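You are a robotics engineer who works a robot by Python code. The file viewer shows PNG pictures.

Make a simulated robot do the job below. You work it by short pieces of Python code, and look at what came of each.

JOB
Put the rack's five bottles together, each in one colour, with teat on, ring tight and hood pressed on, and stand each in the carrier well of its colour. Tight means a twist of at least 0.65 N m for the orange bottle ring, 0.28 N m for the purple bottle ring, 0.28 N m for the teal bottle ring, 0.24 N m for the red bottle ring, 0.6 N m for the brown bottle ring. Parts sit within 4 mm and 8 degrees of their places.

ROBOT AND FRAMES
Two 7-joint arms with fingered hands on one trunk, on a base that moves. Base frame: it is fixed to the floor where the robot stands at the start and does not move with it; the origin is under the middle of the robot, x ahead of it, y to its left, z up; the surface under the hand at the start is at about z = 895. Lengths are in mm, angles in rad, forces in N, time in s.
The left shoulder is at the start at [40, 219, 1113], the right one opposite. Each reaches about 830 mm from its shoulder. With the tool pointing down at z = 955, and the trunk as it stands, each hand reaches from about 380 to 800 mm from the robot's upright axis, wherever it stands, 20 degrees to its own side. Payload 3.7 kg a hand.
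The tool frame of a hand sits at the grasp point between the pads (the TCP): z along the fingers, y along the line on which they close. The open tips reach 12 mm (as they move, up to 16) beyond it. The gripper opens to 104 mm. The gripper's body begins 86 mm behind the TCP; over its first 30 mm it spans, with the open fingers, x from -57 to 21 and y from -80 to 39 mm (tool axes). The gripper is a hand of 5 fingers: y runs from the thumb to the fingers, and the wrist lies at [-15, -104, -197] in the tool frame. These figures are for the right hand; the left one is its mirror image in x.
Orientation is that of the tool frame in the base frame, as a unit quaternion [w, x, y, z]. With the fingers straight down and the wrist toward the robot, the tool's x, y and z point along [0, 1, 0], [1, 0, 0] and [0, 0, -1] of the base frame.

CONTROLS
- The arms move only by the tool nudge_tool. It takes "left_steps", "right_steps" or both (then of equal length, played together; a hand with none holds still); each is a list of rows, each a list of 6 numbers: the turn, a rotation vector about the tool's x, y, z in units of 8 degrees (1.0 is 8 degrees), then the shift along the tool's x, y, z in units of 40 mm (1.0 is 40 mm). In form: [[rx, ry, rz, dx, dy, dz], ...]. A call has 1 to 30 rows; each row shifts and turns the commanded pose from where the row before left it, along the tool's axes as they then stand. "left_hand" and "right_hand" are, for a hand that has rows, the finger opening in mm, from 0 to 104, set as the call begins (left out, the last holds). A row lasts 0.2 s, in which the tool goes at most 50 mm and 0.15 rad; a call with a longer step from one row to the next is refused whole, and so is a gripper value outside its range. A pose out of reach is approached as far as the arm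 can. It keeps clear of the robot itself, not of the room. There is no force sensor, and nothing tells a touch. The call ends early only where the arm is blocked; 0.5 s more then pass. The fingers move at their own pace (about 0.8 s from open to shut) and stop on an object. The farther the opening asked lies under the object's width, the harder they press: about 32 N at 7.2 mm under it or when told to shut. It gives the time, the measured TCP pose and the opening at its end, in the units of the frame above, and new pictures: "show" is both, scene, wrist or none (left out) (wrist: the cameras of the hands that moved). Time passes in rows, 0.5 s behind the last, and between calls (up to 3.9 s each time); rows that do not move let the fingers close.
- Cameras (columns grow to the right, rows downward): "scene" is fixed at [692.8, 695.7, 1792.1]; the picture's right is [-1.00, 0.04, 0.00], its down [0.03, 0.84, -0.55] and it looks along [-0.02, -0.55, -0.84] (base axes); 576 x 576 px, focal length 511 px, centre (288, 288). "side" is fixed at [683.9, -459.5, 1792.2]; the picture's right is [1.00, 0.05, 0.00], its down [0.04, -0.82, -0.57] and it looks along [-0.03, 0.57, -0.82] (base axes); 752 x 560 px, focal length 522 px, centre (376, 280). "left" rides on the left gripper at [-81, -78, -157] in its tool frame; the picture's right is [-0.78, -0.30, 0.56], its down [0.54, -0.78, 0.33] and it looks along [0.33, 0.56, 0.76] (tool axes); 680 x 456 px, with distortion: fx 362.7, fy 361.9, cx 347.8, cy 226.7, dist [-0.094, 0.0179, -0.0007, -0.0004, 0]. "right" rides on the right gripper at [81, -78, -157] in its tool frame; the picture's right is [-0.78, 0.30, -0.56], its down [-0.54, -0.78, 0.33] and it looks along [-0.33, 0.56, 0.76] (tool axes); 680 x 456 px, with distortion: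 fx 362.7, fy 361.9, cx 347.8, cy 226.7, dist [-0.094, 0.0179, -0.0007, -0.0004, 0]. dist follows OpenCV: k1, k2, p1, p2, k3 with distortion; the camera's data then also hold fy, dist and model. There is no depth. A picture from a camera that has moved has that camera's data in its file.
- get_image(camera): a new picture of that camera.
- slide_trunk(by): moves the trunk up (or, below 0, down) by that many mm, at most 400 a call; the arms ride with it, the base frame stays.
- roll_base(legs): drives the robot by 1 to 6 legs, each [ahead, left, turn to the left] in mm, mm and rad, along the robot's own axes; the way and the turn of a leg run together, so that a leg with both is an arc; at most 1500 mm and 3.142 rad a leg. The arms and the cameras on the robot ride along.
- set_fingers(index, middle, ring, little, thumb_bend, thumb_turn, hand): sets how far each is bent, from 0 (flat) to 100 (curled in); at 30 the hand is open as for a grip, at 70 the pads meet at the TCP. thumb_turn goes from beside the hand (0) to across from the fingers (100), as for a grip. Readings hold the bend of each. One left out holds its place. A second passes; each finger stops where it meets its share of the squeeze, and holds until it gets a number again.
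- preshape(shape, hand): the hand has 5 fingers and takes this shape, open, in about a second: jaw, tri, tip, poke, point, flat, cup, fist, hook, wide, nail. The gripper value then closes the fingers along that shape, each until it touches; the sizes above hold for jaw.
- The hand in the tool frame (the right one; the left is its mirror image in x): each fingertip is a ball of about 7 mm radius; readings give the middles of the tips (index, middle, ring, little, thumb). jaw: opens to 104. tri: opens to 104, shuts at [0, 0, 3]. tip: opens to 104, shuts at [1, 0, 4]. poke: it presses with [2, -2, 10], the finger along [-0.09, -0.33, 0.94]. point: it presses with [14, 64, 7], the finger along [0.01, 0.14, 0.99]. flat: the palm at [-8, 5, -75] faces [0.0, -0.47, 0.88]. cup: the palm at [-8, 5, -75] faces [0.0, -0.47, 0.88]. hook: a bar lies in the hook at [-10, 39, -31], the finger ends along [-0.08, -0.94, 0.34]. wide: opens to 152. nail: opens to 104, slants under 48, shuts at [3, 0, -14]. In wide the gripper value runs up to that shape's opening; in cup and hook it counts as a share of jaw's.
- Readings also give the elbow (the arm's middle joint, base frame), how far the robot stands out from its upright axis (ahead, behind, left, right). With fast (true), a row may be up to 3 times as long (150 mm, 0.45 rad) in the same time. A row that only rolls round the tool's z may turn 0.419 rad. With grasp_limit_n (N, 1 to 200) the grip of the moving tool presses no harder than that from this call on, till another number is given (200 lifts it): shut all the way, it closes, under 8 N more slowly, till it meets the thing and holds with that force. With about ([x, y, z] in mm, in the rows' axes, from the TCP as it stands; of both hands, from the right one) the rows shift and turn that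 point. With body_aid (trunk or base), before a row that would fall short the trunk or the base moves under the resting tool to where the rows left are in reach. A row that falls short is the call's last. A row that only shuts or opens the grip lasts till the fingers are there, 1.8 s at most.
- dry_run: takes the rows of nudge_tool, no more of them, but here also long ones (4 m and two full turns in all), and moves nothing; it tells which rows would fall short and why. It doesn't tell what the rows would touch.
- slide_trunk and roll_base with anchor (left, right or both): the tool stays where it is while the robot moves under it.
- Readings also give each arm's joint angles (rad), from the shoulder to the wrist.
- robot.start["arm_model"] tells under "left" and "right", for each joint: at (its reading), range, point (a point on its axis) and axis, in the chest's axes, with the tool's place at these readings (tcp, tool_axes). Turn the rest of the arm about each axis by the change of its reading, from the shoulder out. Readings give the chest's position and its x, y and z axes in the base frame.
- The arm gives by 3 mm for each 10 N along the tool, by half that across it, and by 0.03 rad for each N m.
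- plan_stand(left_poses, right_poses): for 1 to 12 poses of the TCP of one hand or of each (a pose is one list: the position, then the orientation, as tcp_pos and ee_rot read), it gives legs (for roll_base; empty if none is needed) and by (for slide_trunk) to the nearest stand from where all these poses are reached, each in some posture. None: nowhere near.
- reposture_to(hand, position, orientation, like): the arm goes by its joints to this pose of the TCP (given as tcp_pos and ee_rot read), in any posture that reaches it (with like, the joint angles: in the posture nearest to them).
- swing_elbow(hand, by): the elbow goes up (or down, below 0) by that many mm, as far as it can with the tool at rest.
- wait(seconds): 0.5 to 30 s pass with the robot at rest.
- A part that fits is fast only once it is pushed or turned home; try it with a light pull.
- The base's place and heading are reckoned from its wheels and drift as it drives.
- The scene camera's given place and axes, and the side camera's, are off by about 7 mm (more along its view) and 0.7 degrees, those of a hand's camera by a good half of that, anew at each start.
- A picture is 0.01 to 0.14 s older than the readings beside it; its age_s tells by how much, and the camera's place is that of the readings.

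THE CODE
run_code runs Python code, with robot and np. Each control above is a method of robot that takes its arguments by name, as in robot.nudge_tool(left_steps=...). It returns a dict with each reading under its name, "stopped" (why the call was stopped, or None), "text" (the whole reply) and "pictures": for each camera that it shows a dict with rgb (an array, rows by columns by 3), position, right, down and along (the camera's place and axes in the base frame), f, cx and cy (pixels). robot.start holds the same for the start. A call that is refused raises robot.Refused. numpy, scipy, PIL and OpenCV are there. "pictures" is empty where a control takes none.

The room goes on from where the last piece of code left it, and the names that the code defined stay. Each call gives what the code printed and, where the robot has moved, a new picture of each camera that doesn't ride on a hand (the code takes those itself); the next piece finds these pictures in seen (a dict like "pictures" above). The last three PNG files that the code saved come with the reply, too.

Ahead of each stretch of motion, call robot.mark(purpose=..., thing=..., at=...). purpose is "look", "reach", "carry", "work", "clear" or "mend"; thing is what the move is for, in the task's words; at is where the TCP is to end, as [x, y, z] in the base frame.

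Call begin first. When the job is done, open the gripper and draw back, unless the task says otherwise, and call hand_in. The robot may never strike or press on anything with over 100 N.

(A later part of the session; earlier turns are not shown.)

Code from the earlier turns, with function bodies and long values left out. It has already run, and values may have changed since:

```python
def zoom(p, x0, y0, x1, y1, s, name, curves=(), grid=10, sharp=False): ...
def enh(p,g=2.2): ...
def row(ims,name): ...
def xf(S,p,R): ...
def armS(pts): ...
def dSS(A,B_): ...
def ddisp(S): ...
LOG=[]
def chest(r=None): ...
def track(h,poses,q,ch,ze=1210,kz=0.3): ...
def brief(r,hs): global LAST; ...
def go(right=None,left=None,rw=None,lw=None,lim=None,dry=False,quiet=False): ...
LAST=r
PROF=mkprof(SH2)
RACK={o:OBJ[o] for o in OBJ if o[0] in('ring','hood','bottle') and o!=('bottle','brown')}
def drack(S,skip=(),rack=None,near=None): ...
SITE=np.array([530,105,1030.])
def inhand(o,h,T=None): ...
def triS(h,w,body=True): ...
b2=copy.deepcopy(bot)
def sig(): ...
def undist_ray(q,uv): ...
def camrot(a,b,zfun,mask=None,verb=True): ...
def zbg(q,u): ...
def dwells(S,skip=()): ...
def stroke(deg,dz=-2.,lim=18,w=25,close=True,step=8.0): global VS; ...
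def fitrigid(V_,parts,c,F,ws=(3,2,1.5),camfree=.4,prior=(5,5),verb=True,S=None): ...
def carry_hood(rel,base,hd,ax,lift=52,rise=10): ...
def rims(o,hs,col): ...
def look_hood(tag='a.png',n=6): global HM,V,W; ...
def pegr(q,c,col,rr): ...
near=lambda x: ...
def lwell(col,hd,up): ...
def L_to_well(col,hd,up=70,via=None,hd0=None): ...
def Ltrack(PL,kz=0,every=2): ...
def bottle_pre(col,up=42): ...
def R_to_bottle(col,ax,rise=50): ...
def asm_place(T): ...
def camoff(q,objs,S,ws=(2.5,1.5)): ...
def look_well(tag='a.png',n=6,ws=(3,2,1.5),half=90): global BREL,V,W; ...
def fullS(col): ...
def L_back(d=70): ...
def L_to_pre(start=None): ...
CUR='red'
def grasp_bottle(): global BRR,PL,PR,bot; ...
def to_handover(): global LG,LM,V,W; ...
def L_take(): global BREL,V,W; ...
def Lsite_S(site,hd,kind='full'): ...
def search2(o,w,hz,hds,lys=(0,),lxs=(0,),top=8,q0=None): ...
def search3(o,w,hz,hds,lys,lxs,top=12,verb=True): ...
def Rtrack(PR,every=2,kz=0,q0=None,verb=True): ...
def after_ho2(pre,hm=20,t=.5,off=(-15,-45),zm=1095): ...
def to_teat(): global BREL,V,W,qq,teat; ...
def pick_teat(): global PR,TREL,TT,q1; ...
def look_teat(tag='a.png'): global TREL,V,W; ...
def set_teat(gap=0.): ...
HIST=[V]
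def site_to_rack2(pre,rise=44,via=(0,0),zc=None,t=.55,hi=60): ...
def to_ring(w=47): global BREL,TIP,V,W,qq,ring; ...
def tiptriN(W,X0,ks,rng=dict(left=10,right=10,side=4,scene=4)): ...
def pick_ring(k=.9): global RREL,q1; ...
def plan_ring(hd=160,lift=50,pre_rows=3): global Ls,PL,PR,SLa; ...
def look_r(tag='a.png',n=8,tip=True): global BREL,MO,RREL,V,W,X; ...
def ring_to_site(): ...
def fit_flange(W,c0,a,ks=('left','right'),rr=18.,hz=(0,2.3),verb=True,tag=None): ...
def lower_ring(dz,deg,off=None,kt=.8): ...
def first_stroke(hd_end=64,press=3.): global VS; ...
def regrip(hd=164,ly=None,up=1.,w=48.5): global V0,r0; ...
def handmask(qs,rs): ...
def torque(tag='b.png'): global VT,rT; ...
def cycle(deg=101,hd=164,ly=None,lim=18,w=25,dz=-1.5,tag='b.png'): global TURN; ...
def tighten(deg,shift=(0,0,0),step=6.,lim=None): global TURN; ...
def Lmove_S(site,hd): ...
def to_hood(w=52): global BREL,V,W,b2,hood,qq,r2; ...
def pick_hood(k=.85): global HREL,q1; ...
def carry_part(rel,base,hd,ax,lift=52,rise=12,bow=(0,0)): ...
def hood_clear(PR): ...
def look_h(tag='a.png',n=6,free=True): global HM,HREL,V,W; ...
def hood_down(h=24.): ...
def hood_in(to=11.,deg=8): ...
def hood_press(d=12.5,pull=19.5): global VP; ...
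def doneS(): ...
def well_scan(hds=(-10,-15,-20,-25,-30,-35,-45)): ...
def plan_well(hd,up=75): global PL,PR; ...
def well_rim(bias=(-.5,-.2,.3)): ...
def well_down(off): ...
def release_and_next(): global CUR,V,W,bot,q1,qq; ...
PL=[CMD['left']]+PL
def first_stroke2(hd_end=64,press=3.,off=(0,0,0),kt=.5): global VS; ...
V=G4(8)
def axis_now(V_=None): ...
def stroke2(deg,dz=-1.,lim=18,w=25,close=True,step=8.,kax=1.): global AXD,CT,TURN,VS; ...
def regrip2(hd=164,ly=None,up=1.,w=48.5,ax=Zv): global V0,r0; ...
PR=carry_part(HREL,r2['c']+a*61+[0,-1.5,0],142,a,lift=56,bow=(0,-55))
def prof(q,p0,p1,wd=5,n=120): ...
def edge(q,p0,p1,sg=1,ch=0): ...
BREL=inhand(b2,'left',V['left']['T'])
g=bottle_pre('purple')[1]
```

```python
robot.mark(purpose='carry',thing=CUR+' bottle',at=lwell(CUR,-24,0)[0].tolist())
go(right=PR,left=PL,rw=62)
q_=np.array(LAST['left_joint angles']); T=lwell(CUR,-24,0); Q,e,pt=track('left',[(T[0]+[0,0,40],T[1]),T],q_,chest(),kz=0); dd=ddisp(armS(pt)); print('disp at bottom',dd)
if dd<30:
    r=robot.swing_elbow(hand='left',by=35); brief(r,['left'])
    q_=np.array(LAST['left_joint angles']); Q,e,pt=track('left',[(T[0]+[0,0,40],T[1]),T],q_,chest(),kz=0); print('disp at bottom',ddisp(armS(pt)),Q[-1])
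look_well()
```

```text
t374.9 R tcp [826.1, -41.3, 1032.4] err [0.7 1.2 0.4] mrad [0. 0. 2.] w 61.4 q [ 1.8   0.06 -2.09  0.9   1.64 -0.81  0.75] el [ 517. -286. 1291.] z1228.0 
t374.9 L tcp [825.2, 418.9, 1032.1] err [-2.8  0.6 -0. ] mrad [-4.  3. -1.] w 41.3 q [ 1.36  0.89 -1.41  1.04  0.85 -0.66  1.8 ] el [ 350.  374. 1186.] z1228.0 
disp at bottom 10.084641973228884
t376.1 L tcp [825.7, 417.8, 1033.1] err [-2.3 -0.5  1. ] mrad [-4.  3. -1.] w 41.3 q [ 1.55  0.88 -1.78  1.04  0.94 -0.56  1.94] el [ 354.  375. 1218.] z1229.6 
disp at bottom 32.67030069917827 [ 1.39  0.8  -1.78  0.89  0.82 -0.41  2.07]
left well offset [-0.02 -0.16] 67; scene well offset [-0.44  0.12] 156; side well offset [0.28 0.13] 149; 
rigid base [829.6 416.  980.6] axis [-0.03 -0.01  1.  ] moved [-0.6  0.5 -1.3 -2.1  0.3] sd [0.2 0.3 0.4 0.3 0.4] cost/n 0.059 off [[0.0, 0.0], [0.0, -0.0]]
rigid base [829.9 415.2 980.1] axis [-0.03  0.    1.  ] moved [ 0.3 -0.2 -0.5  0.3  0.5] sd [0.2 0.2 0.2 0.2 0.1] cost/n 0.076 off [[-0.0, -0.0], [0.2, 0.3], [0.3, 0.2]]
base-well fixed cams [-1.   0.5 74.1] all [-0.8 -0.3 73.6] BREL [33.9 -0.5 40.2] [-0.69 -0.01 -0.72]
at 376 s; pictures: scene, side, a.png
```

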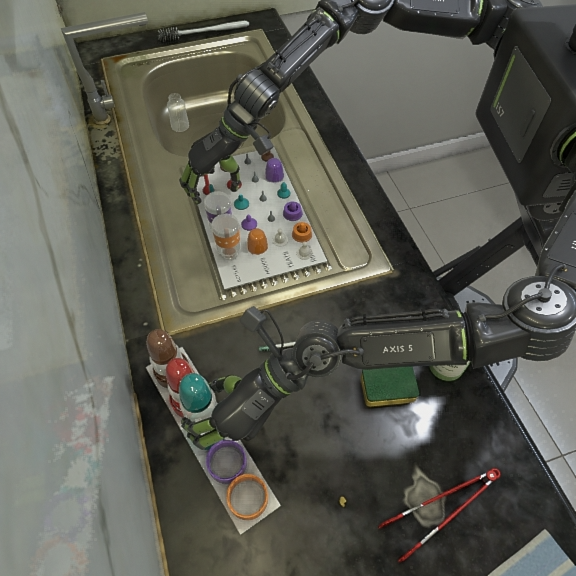

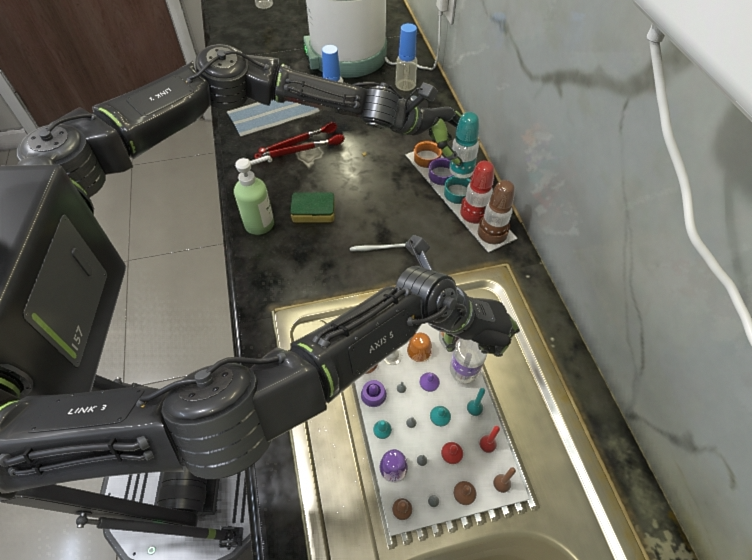

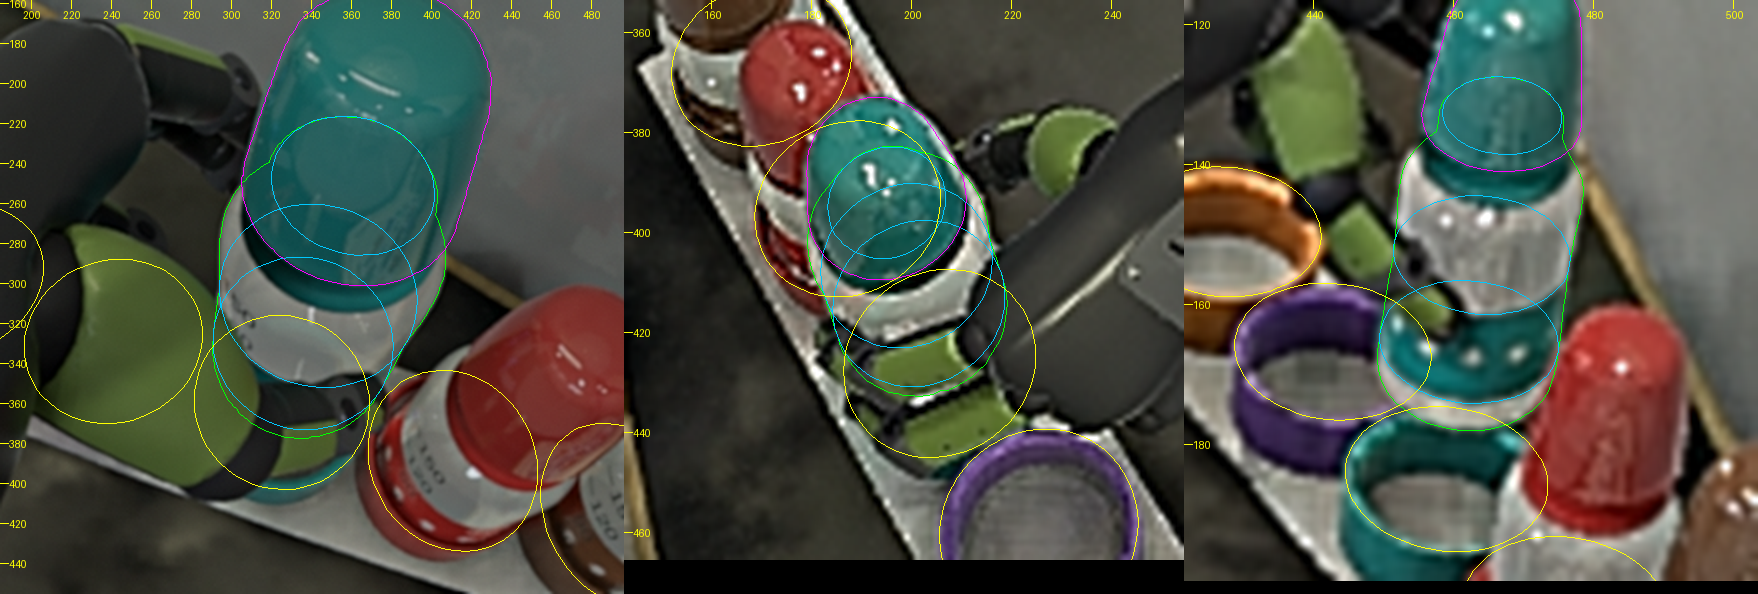

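```python
well_rim(bias=(-.2,.3,.3))
```

```text
0 [831. 418. 989.] hd -25 q [ 1.47  0.82 -1.79  0.92  0.96 -0.49  1.93] el [ 372.  363. 1201.] disp 55 rack 327 wall 74 mg 77 e 0.0
1 [831. 418. 958.] hd -25 q [ 1.4   0.78 -1.79  0.86  0.92 -0.43  1.97] el [ 377.  356. 1185.] disp 36 rack 326 wall 74 mg 77 e 0.0
t378.1 L tcp [828.6, 418.5, 988.6] err [-2.   0.4 -0.7] mrad [-1.  0. -1.] w 41.3 q [ 1.5   0.83 -1.84  0.96  0.96 -0.49  1.96] el [ 368.  362. 1204.] z1225.3 
left well offset [0.44 0.37] 121; scene well offset [-0.27  0.13] 126; side well offset [0.23 0.08] 118; 
rigid base [830.3 415.4 936.7] axis [ 0.   -0.01  1.  ] moved [-0.4 -0.4  1.   0.2 -0.3] sd [0.3 0.4 0.4 0.3 0.5] cost/n 0.061 off [[0.0, 0.0], [0.0, -0.0]]
rigid base [831.4 415.7 935.7] axis [-0. -0.  1.] moved [ 0.5  0.4 -1.  -0.4  0.3] sd [0.2 0.2 0.2 0.2 0.1] cost/n 0.081 off [[0.0, 0.0], [0.1, 0.4], [0.2, 0.2]]
base-well fixed cams [-0.3 -0.1 30.2] all [ 0.7  0.1 29.2] BREL [33.8 -0.3 40.4] [-0.69 -0.01 -0.72]
at 378 s; pictures: scene, side, a.png
```

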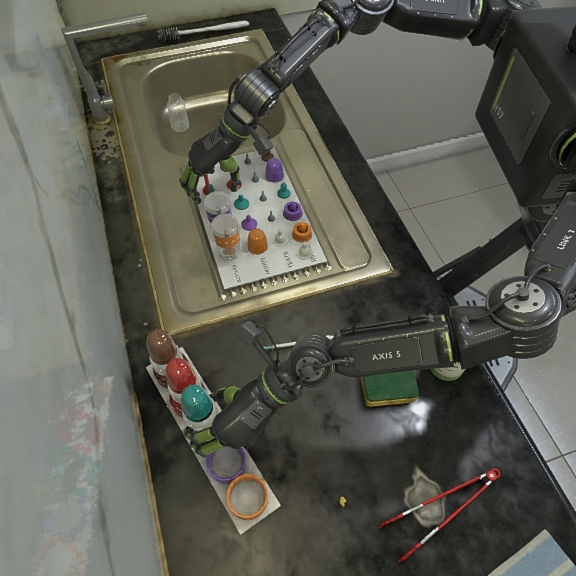

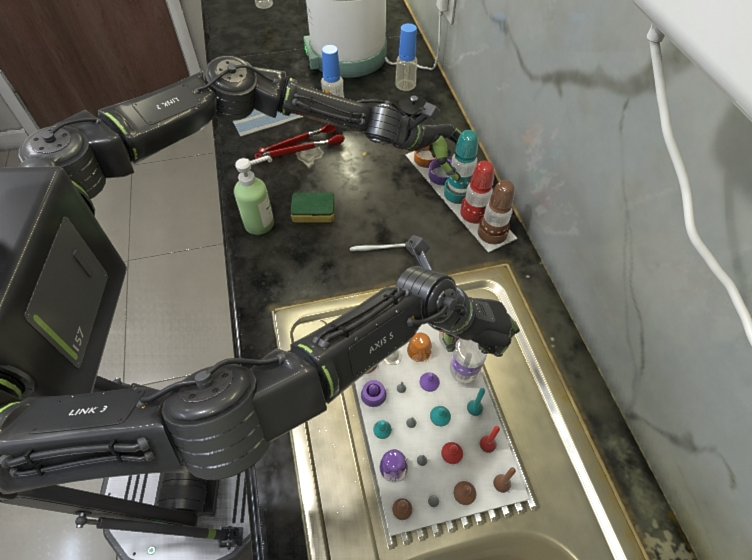

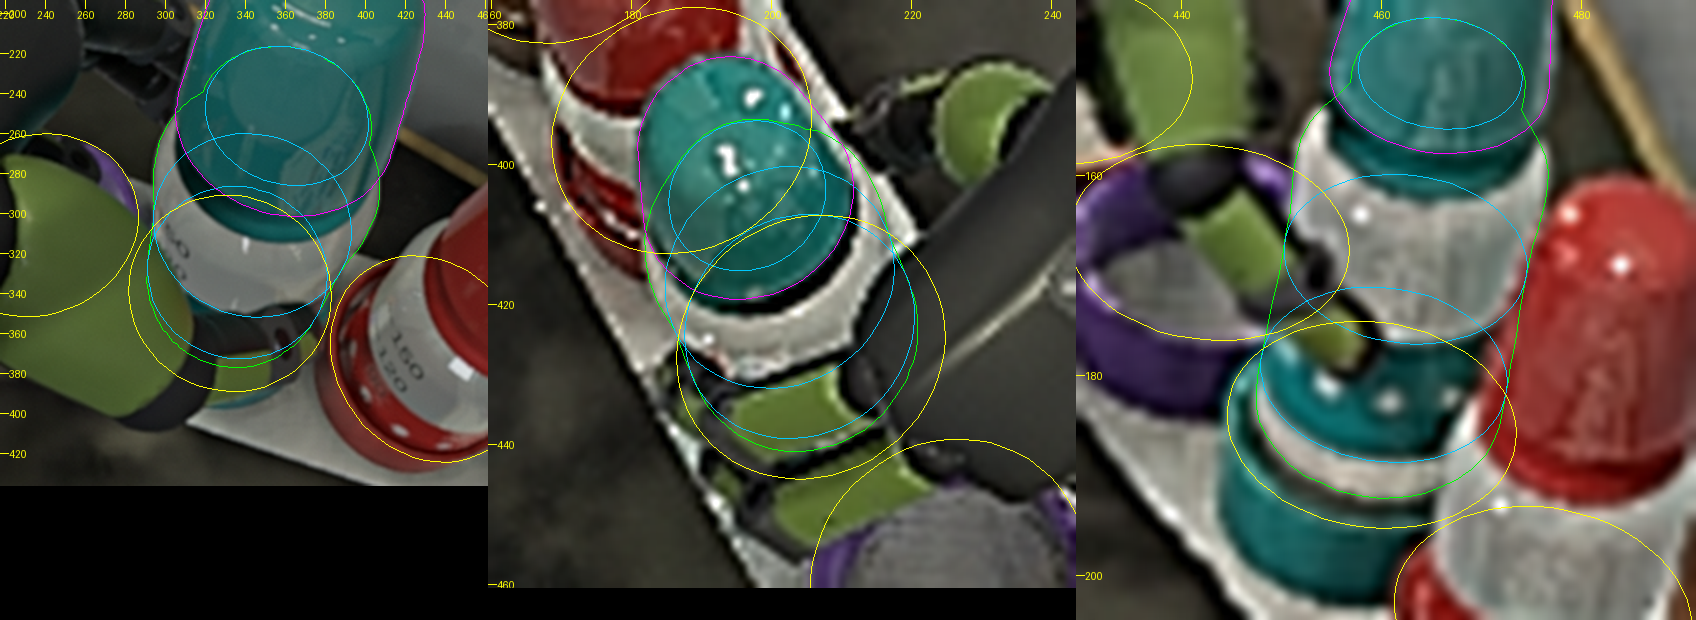

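```python
well_down((0.2,0.0,29.7))
```

```text
t380.0 L tcp [829.4, 418.2, 958.7] err [-1.   0.1 -0.9] mrad [-1.  0. -1.] w 41.3 q [ 1.43  0.8  -1.82  0.9   0.92 -0.44  2.  ] el [ 371.  355. 1188.] z1225.2 
left well offset [-0.07  0.27] 159; scene well offset [-0.22  0.12] 123; side well offset [0.16 0.01] 104; 
rigid base [832.5 414.3 908.4] axis [-0.01  0.01  1.  ] moved [-0.  -0.8  1.5  0.   0.8] sd [0.3 0.4 0.4 0.4 0.5] cost/n 0.061 off [[-0.0, -0.0], [-0.0, -0.0]]
rigid base [832.2 415.7 906.9] axis [-0.01 -0.    1.  ] moved [ 0.   0.8 -1.5 -0.  -0.7] sd [0.2 0.2 0.2 0.2 0.1] cost/n 0.088 off [[0.1, 0.0], [-0.0, 0.4], [-0.0, 0.2]]
base-well fixed cams [ 1.9 -1.3  1.9] all [1.6 0.2 0.4] BREL [33.7 -0.4 40.5] [-0.69 -0.01 -0.72]
at 380 s; pictures: scene, side, a.png
```

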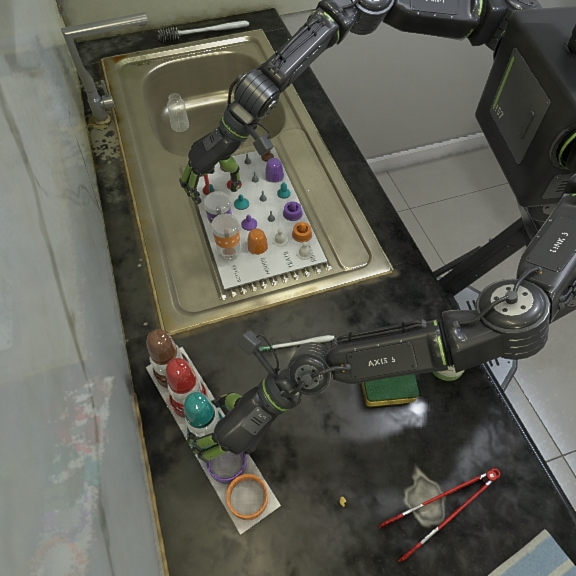

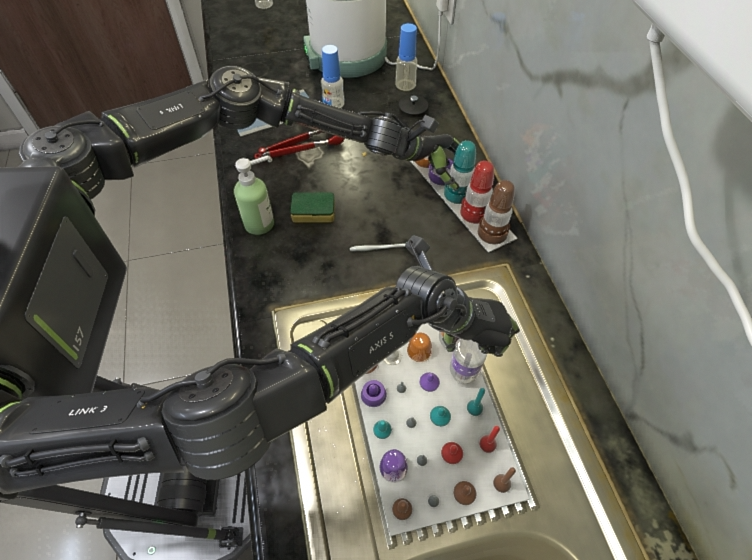

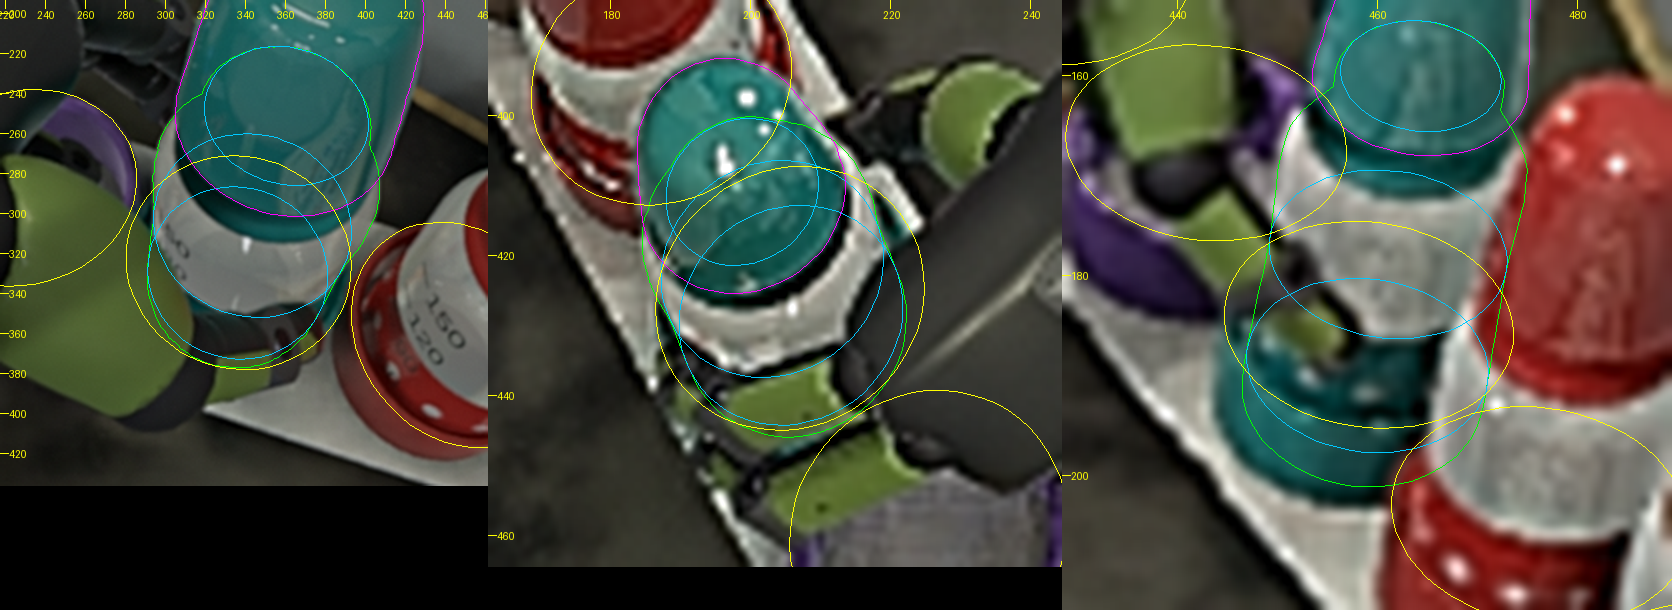

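```python
release_and_next()
```

```text
clear [np.float64(4.9), np.float64(4.9), np.float64(5.1), np.float64(6.3), np.float64(13.0), np.float64(22.4), np.float64(29.4), np.float64(32.1)] [np.float64(13.2), np.float64(13.2), np.float64(16.3), np.float64(22.3), np.float64(33.9), np.float64(47.7), np.float64(58.2), np.float64(62.1)]
locate n 635 cost/n 0.036 true-read [0.6 0.  0.3] true-cmd [0.7 1.2 0.5] mrad [-0.5  1.1  1. ]
bottle purple c [ 824.7  -42.5 1006.3] axis [-0. -0. -1.] moved [-0.1  0.   0.3 -0.1 -0. ] sd [0.2 0.1 0.3 0.2 0.1] n {'right': 229}
  cost/n 0.045 cam off {'right': [-0.0, 0.0]}
R clear (np.float64(37.301416142364644), ('bottle', 'orange'))
t383.4 R tcp [825.9, -42.3, 985.3] err [ 1.2  1.1 -2.6] mrad [0. 0. 2.] w 73.2 q [ 1.7   0.06 -2.06  0.88  1.53 -0.77  0.79] el [ 520. -286. 1259.] z1226.3 
t383.4 L tcp [785.8, 436.5, 1010.2] err [-0.5 -1.8  0.1] mrad [-1.  0. -1.] w 71.4 q [ 1.55  1.   -1.82  1.17  0.9  -0.55  1.98] el [ 321.  396. 1219.] z1226.3 
rigid base [831.4 414.6 907.5] axis [ 0. -0.  1.] moved [ 0.9 -1.   0.6  0.1  0.1] sd [0.3 0.3 0.3 0.1 0.1] cost/n 0.072 off [[-0.0, -0.0], [-0.0, 0.2], [0.1, 0.2]]
in well [ 0.8 -0.9  1. ]
locate n 752 cost/n 0.044 true-read [0.3 0.1 0.8] true-cmd [ 1.5  1.9 -1.4] mrad [-2.6  1.8  0.8]
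bottle in hand [ -0.6  -1.8 -19.8]
at 383 s; pictures: scene, side, a.png
```

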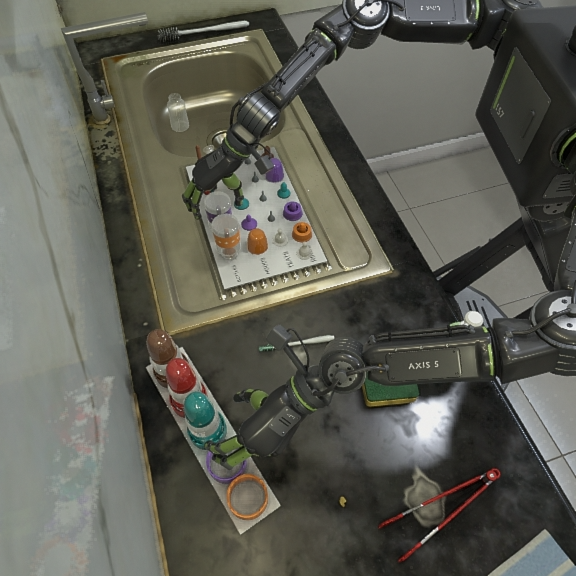

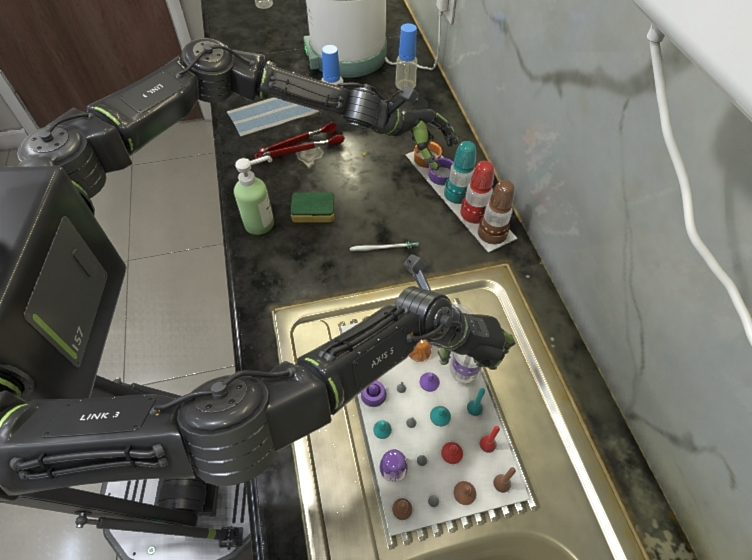

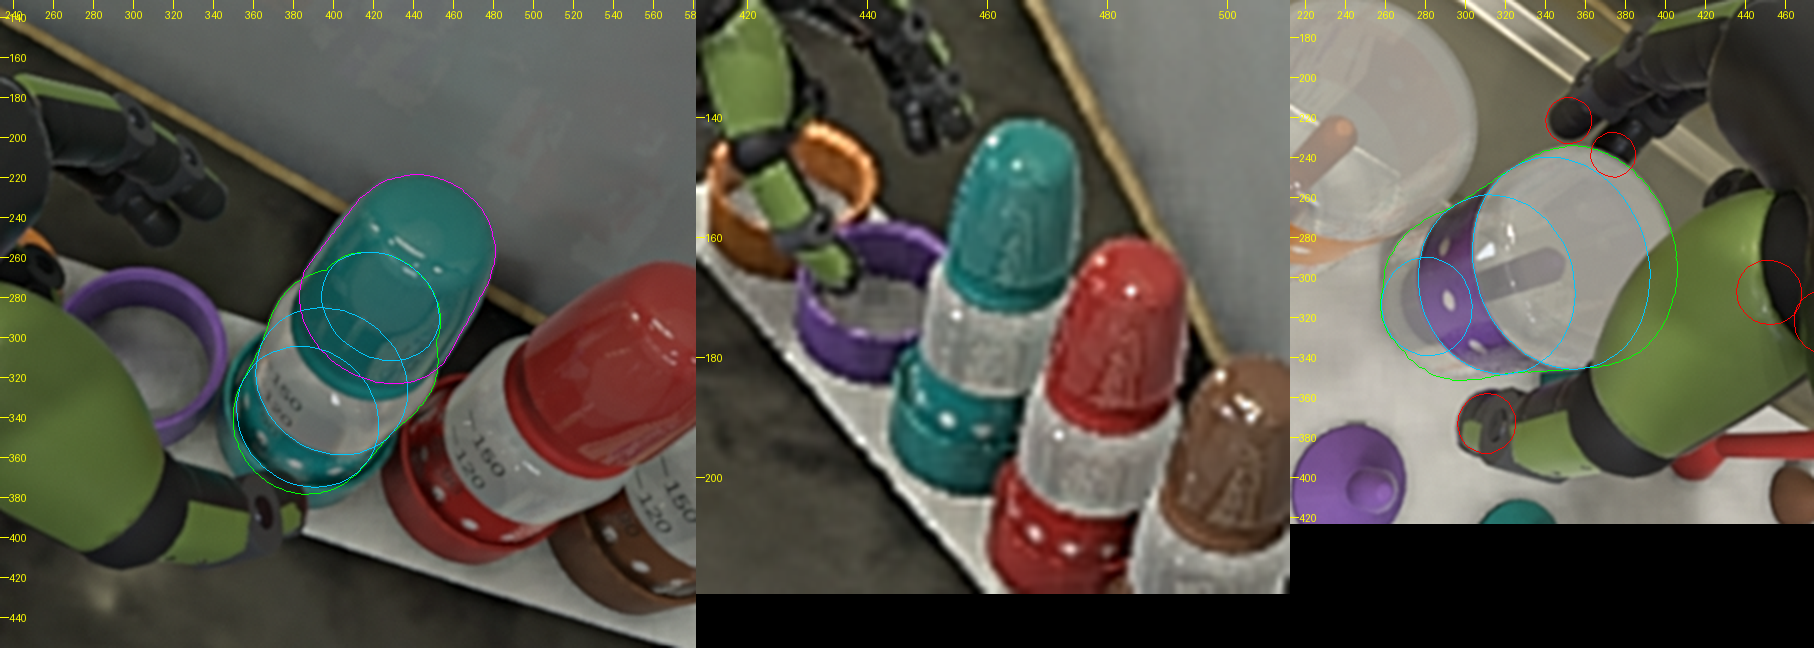

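```python
grasp_bottle(); print(Rtrack(PR,verb=False)); print('L done',[round(dSS(xf(triS('left',80),*T),doneS())) for T in PL])
```

```text
t384.7 R tcp [825.9, -42.4, 985.3] err [ 1.2  1.  -2.6] mrad [0. 0. 0.] w 45.1 q [ 1.7   0.06 -2.06  0.88  1.53 -0.77  0.79] el [ 520. -286. 1259.] z1226.3 
   tips [8.7, 31.0, 4.4] [-8.7, 31.9, 3.9] [-0.3, -31.5, 3.2] [51.0, 51.0, 99.0, 100.0, 55.0, 100.0]
locate n 571 cost/n 0.048 true-read [0.4 0.1 0.6] true-cmd [ 1.5  1.7 -1.7] mrad [-1.8  2.9  0.1]
bottle purple c [ 828.1  -41.9 1006.2] axis [-0.02 -0.02 -1.  ] moved [ 2.2 -0.2  0.2 -1.  -1.3] sd [0.2 0.2 0.4 0.2 0.2] n {'right': 191}
  cost/n 0.127 cam off {'right': [-0.0, 0.0]}
[ -0.8   1.7 -20. ] [-0.01 -0.02  1.  ]
30 rows
  R-L [333, 339, 338, 324, 312, 296, 273, 249, 228, 209, 188, 167, 150, 133, 122, 115, 108, 102, 98, 93, 87, 84, 82, 82, 81, 81, 80, 73, 66, 63]
  R-rack [-29, -29, -29, -20, -1, 21, 33, 41, 50, 59, 66, 69, 72, 75, 79, 83, 87, 92, 97, 102, 108, 115, 122, 130, 139, 148, 159, 165, 166, 166]
  L-rack 183  disp 79  chest 60  mgR 19  mgL 29  ikerr 0
  end R [ 2.45  0.09 -2.37  2.13  0.1  -0.4  -0.15] [ 422. -306. 1462.] L [ 1.58  1.1  -1.59  1.43  2.58 -1.27  1.66] [ 296.  413. 1227.]
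(np.float64(0.09449917566251675), np.float64(0.19272681297698968), np.float64(1.009584224510434e-08), array([ 2.45,  0.09, -2.37,  2.13,  0.1 , -0.4 , -0.15]), array([ 422.07, -306.18, 1461.88]), np.float64(-0.40428378880108373))
L done [33, 30, 36, 52, 74, 94, 110, 129, 146, 169, 191, 209, 203, 202]
at 385 s; pictures: scene, side
```

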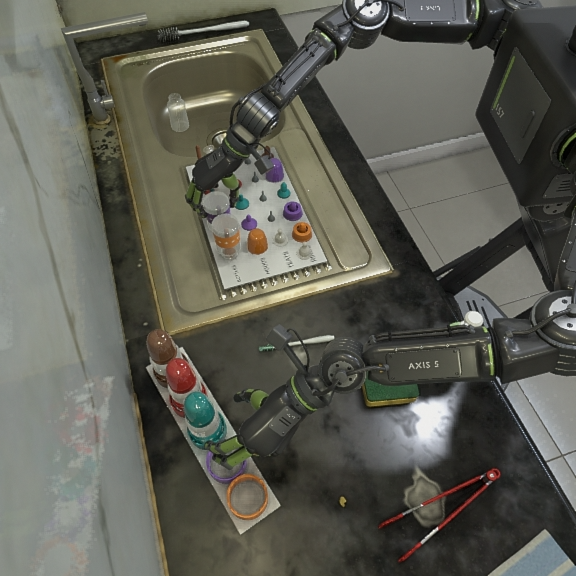

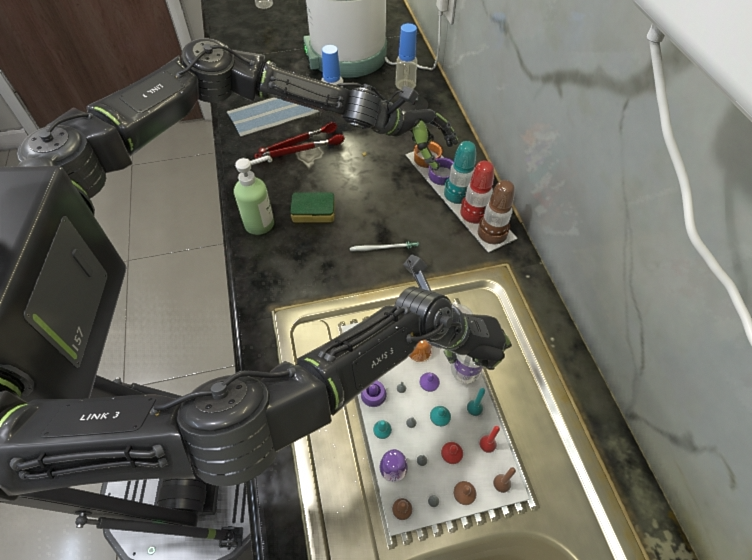

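```python
r=go(right=PR,left=PL,dry=True); assert 'every row is in reach' in r['text']
to_handover()
```

```text
every row is in reach
left fingertips at the last pose, as now bent (base frame): [[633.0, 154.0, 1100.0], [616.0, 153.0, 1098.0], [592.0, 216.0, 1141.0], [581.0, 221.0, 1141.0], [618.0, 163.0, 1186.0]]
right fingertips at the last pose, as now bent (base frame): [[599.0, 53.0, 1117.0], [589.0, 66.0, 1124.0], [540.0, 22.0, 1166.0], [530.0, 25.0, 1171.0], [611.0, 38.0, 1176.0]]
t391.2 R tcp [600.0, 45.8, 1149.1] err [ 0.   2.4 -0.9] mrad [-2.  2. -0.] w 48.4 q [ 2.29  0.22 -2.21  2.12  0.47 -0.48 -0.65] el [ 452. -342. 1424.] z1227.2 
t391.2 L tcp [622.8, 161.4, 1143.7] err [ 0.8 -0.1  3.1] mrad [-6. -1.  1.] w 78.7 q [ 1.56  1.11 -1.55  1.44  2.56 -1.27  1.68] el [ 294.  414. 1227.] z1227.2 
bottle purple c [ 583.1   34.2 1148.2] axis [0.77 0.64 0.02] moved [ 0.3 -0.2  0.   0.  -0. ] sd [0.2 0.2 0.2 0.1 0.1] n {'scene': 133, 'side': 144, 'left': 220, 'right': 248}
  cost/n 0.056 cam off {'scene': [-0.3, 0.0], 'side': [0.2, -0.6], 'left': [-0.1, 0.8], 'right': [-0.3, -0.3]}
L grasp [ 620.7   68.2 1148.4] from [ 622.   161.5 1140.6]
at 391 s; pictures: scene, side, a.png
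```

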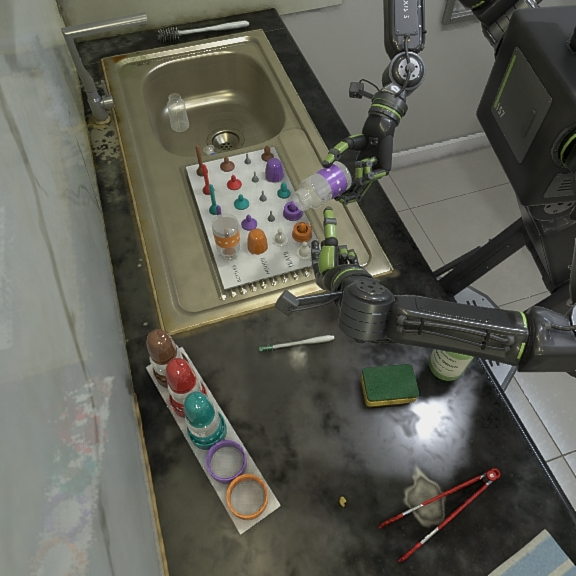

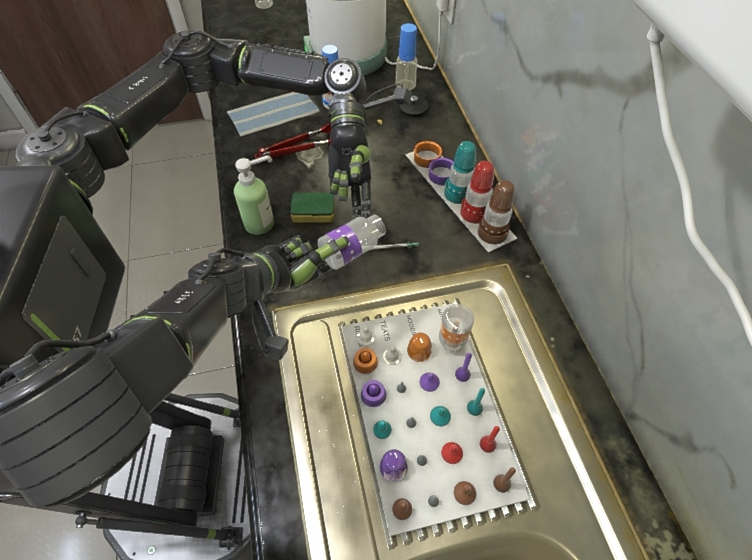

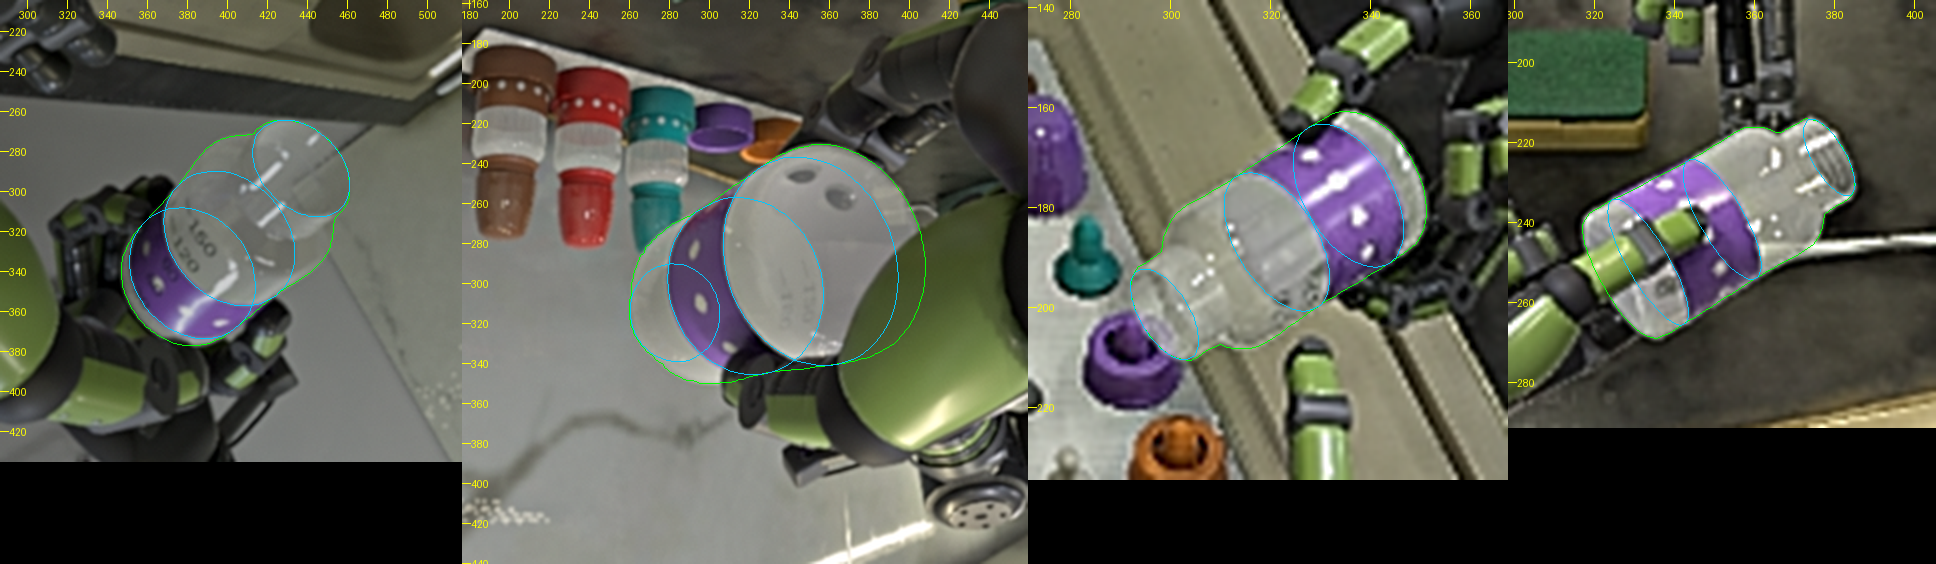

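```python
L_take()
SLA={'site':Lsite_S(SITE,-120,'bottle')[0]}
for T_ in ('T1','T0'):
    print(T_); search3(('teat',T_),36,11.5,range(-60,151,15),(0,-10,10),(0,),top=10)
```

```text
t393.4 L tcp [620.5, 68.2, 1148.6] err [-0.1 -0.4  1.6] mrad [-6.  4.  3.] w 78.7 q [ 1.59  1.02 -1.58  1.66  2.48 -1.03  1.86] el [ 316.  402. 1230.] z1227.2 
bottle axis point in L [-0.8 -1.4  2.6]
t394.7 L tcp [620.4, 68.4, 1148.8] err [-0.2 -0.2  1.8] mrad [-10.   1.   0.] w 42.6 q [ 1.59  1.03 -1.57  1.65  2.49 -1.03  1.86] el [ 316.  402. 1230.] z1227.2 
   tips [-7.1, 31.6, 4.3] [9.0, 31.6, 3.1] [-0.3, -30.8, 3.6] [52.0, 52.0, 98.0, 99.0, 55.0, 100.0]
bottle purple c [ 583.8   34.3 1147.9] axis [0.78 0.63 0.02] moved [ 0.4 -0.5 -1.   1.  -0.2] sd [0.2 0.2 0.2 0.1 0.1] n {'scene': 101, 'side': 126, 'left': 188, 'right': 246}
  cost/n 0.06 cam off {'scene': [-0.3, -0.1], 'side': [0.1, -1.0], 'left': [-0.4, 0.0], 'right': [-0.2, 0.5]}
BREL [38.1  0.2 30.8] [-0.82 -0.   -0.57]
T1
  d 12.5 hd -60 lean 0,0 by peg plate 4.1 L {'site': 3} q [ 1.26 -0.26 -1.4   0.77  0.63 -1.87  2.09]
  d 10.3 hd 105 lean -10,0 by ('hood', 'orange') plate 2.6 L {'site': 103} q [ 1.21  0.23 -1.28  1.09  1.64 -1.09 -1.1 ]
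  d 8.5 hd -45 lean 0,0 by ('hood', 'orange') plate 4.1 L {'site': 6} q [ 1.26 -0.14 -1.45  1.01  0.63 -1.81  1.96]
  d 8.8 hd -45 lean 10,0 by ('hood', 'orange') plate 2.9 L {'site': 14} q [ 1.12 -0.04 -1.31  1.24  0.4  -1.82  2.02]
  d 8.2 hd 90 lean -10,0 by ('hood', 'orange') plate 2.6 L {'site': 102} q [ 1.25  0.3  -1.4   1.25  1.5  -0.91 -0.69]
  d 7.7 hd 135 lean -10,0 by ('ring', 'orange') plate 2.6 L {'site': 101} q [ 1.28 -0.01 -1.2   0.57  1.77 -1.48 -1.83]
  d 7.6 hd 120 lean -10,0 by ('teat', 'T0') plate 2.6 L {'site': 103} q [ 1.24  0.14 -1.26  0.88  1.76 -1.26 -1.47]
  d 6.9 hd -60 lean 10,0 by peg plate 2.9 L {'site': -3} q [ 1.19 -0.14 -1.38  1.05  0.52 -1.88  2.25]
  d 6.7 hd 75 lean -10,0 by ('hood', 'orange') plate 2.6 L {'site': 103} q [ 1.29  0.32 -1.49  1.37  1.26 -0.84 -0.21]
  d 6.3 hd -45 lean -10,0 by ('hood', 'orange') plate 2.6 L {'site': 3} q [ 1.31 -0.29 -1.49  0.69  0.7  -1.81  1.77]
T0
  d 14.0 hd 0 lean 0,0 by peg plate 4.1 L {'site': -23} q [ 1.17  0.05 -1.44  1.49  0.52 -1.58  1.47]
  d 15.8 hd 15 lean 0,0 by peg plate 4.1 L {'site': -28} q [ 1.19  0.14 -1.46  1.55  0.58 -1.4   1.27]
  d 15.4 hd 30 lean 0,0 by ('teat', 'T1') plate 4.1 L {'site': 0} q [ 1.26  0.21 -1.53  1.57  0.71 -1.19  1.06]
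  d 12.1 hd 45 lean 0,0 by ('ring', 'orange') plate 4.1 L {'site': 32} q [ 1.27  0.26 -1.53  1.55  0.86 -1.02  0.74]
  d 10.6 hd -15 lean -10,0 by ('teat', 'T1') plate 2.6 L {'site': -30} q [ 1.27 -0.15 -1.55  1.21  0.65 -1.76  1.62]
  d 17.1 hd 0 lean -10,0 by ('teat', 'T1') plate 2.6 L {'site': -22} q [ 1.24 -0.06 -1.52  1.36  0.57 -1.67  1.42]
  d 21.4 hd 15 lean -10,0 by ('teat', 'T1') plate 2.6 L {'site': -40} q [ 1.23  0.03 -1.52  1.47  0.57 -1.52  1.22]
  d 18.6 hd 30 lean -10,0 by ('ring', 'orange') plate 2.6 L {'site': -17} q [ 1.26  0.12 -1.54  1.54  0.62 -1.34  1.02]
  d 12.2 hd 45 lean -10,0 by ('ring', 'orange') plate 2.6 L {'site': 18} q [ 1.31  0.19 -1.6   1.58  0.73 -1.13  0.81]
  d 11.2 hd 150 lean -10,0 by ('teat', 'T1') plate 2.6 L {'site': 46} q [ 1.27 -0.08 -1.26  0.65  1.79 -1.55 -1.91]
at 395 s; pictures: scene, side, a.png
```

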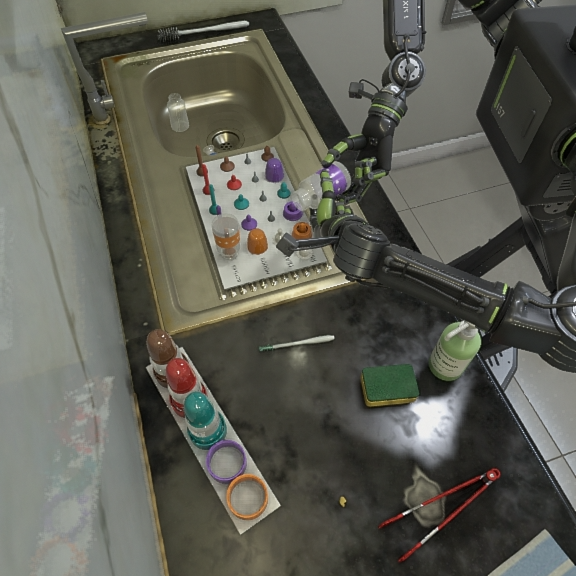

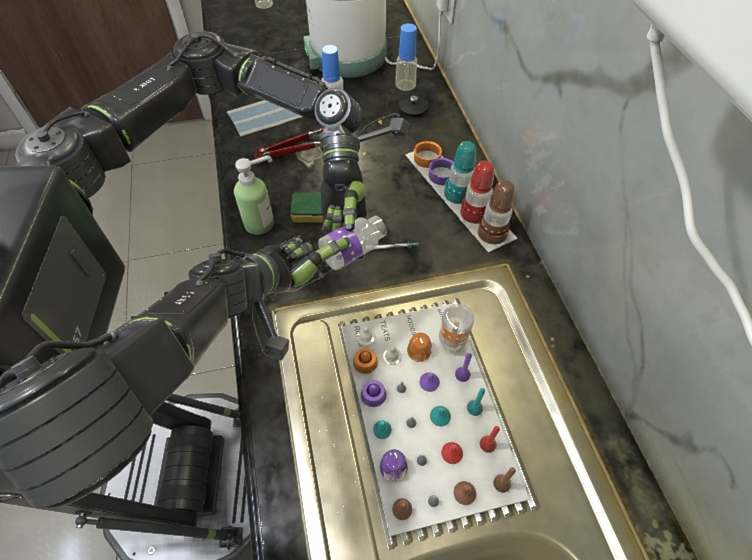

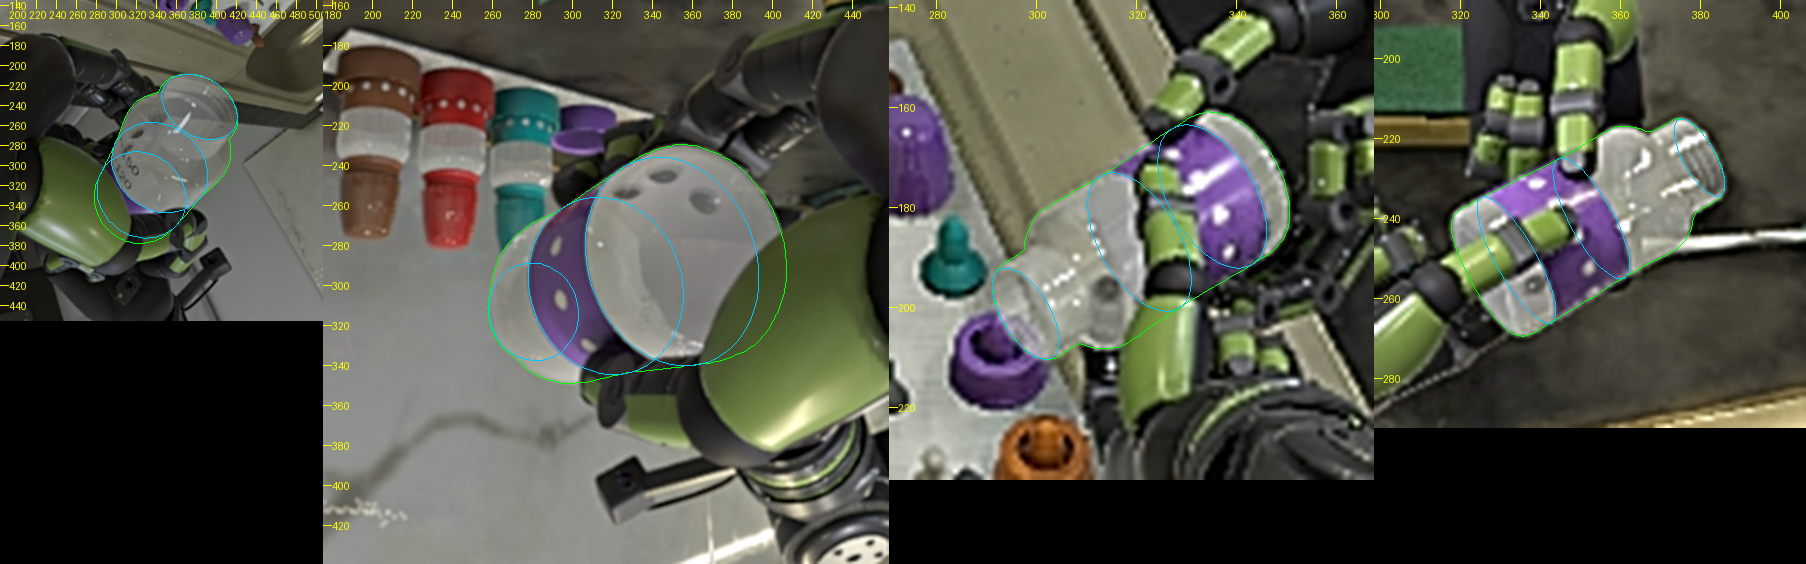

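```python
TK=('teat','T1'); search3(TK,35,11.8,range(95,126,5),(0,-4,-6,-8),(0,),top=14)
print(PROF['teat'].round(1))
```

```text
d 9.4 hd 110 lean -8,0 by ('hood', 'orange') plate 3.2 L {'site': 105} q [ 1.24  0.18 -1.29  0.97  1.73 -1.16 -1.24]
  d 9.3 hd 115 lean -8,0 by ('teat', 'T0') plate 3.2 L {'site': 105} q [ 1.22  0.14 -1.22  0.9   1.7  -1.26 -1.36]
  d 8.6 hd 125 lean -6,0 by ('hood', 'orange') plate 3.5 L {'site': 103} q [ 1.27  0.02 -1.22  0.64  1.77 -1.41 -1.61]
  d 8.5 hd 120 lean -6,0 by ('hood', 'orange') plate 3.5 L {'site': 105} q [ 1.25  0.07 -1.23  0.74  1.75 -1.35 -1.49]
  d 8.7 hd 105 lean -8,0 by ('hood', 'orange') plate 3.2 L {'site': 104} q [ 1.21  0.21 -1.27  1.04  1.65 -1.13 -1.12]
  d 8.6 hd 125 lean -8,0 by ('teat', 'T0') plate 3.2 L {'site': 103} q [ 1.26  0.06 -1.23  0.72  1.77 -1.37 -1.59]
  d 8.5 hd 120 lean -8,0 by ('teat', 'T0') plate 3.2 L {'site': 104} q [ 1.23  0.1  -1.21  0.81  1.73 -1.32 -1.47]
  d 8.1 hd 115 lean -6,0 by ('hood', 'orange') plate 3.5 L {'site': 105} q [ 1.24  0.11 -1.23  0.83  1.73 -1.28 -1.37]
  d 7.9 hd 100 lean -8,0 by ('hood', 'orange') plate 3.2 L {'site': 104} q [ 1.22  0.24 -1.3   1.1   1.62 -1.06 -0.99]
  d 7.5 hd 110 lean -6,0 by ('hood', 'orange') plate 3.5 L {'site': 105} q [ 1.23  0.15 -1.24  0.91  1.7  -1.22 -1.25]
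  d 6.8 hd 125 lean -4,0 by ('hood', 'orange') plate 3.8 L {'site': 104} q [ 1.28 -0.03 -1.19  0.54  1.75 -1.46 -1.63]
  d 7.2 hd 95 lean -8,0 by ('hood', 'orange') plate 3.2 L {'site': 104} q [ 1.24  0.27 -1.36  1.16  1.6  -0.99 -0.86]
  d 6.7 hd 120 lean -4,0 by ('hood', 'orange') plate 3.8 L {'site': 105} q [ 1.27  0.03 -1.22  0.66  1.76 -1.39 -1.5 ]
  d 6.8 hd 105 lean -6,0 by ('hood', 'orange') plate 3.5 L {'site': 105} q [ 1.22  0.18 -1.25  0.99  1.67 -1.16 -1.13]
[[18.   0. ]
 [18.   2.3]
 [12.2  2.4]
 [12.3  8. ]
 [11.8 13. ]
 [10.2 18. ]
 [ 7.2 22. ]
 [ 4.7 25. ]
 [ 4.4 27.5]
 [ 5.1 31. ]
 [ 5.3 33.5]
 [ 4.4 36.5]
 [ 2.2 38.3]]
at 395 s; pictures: none, as the robot has not moved
```

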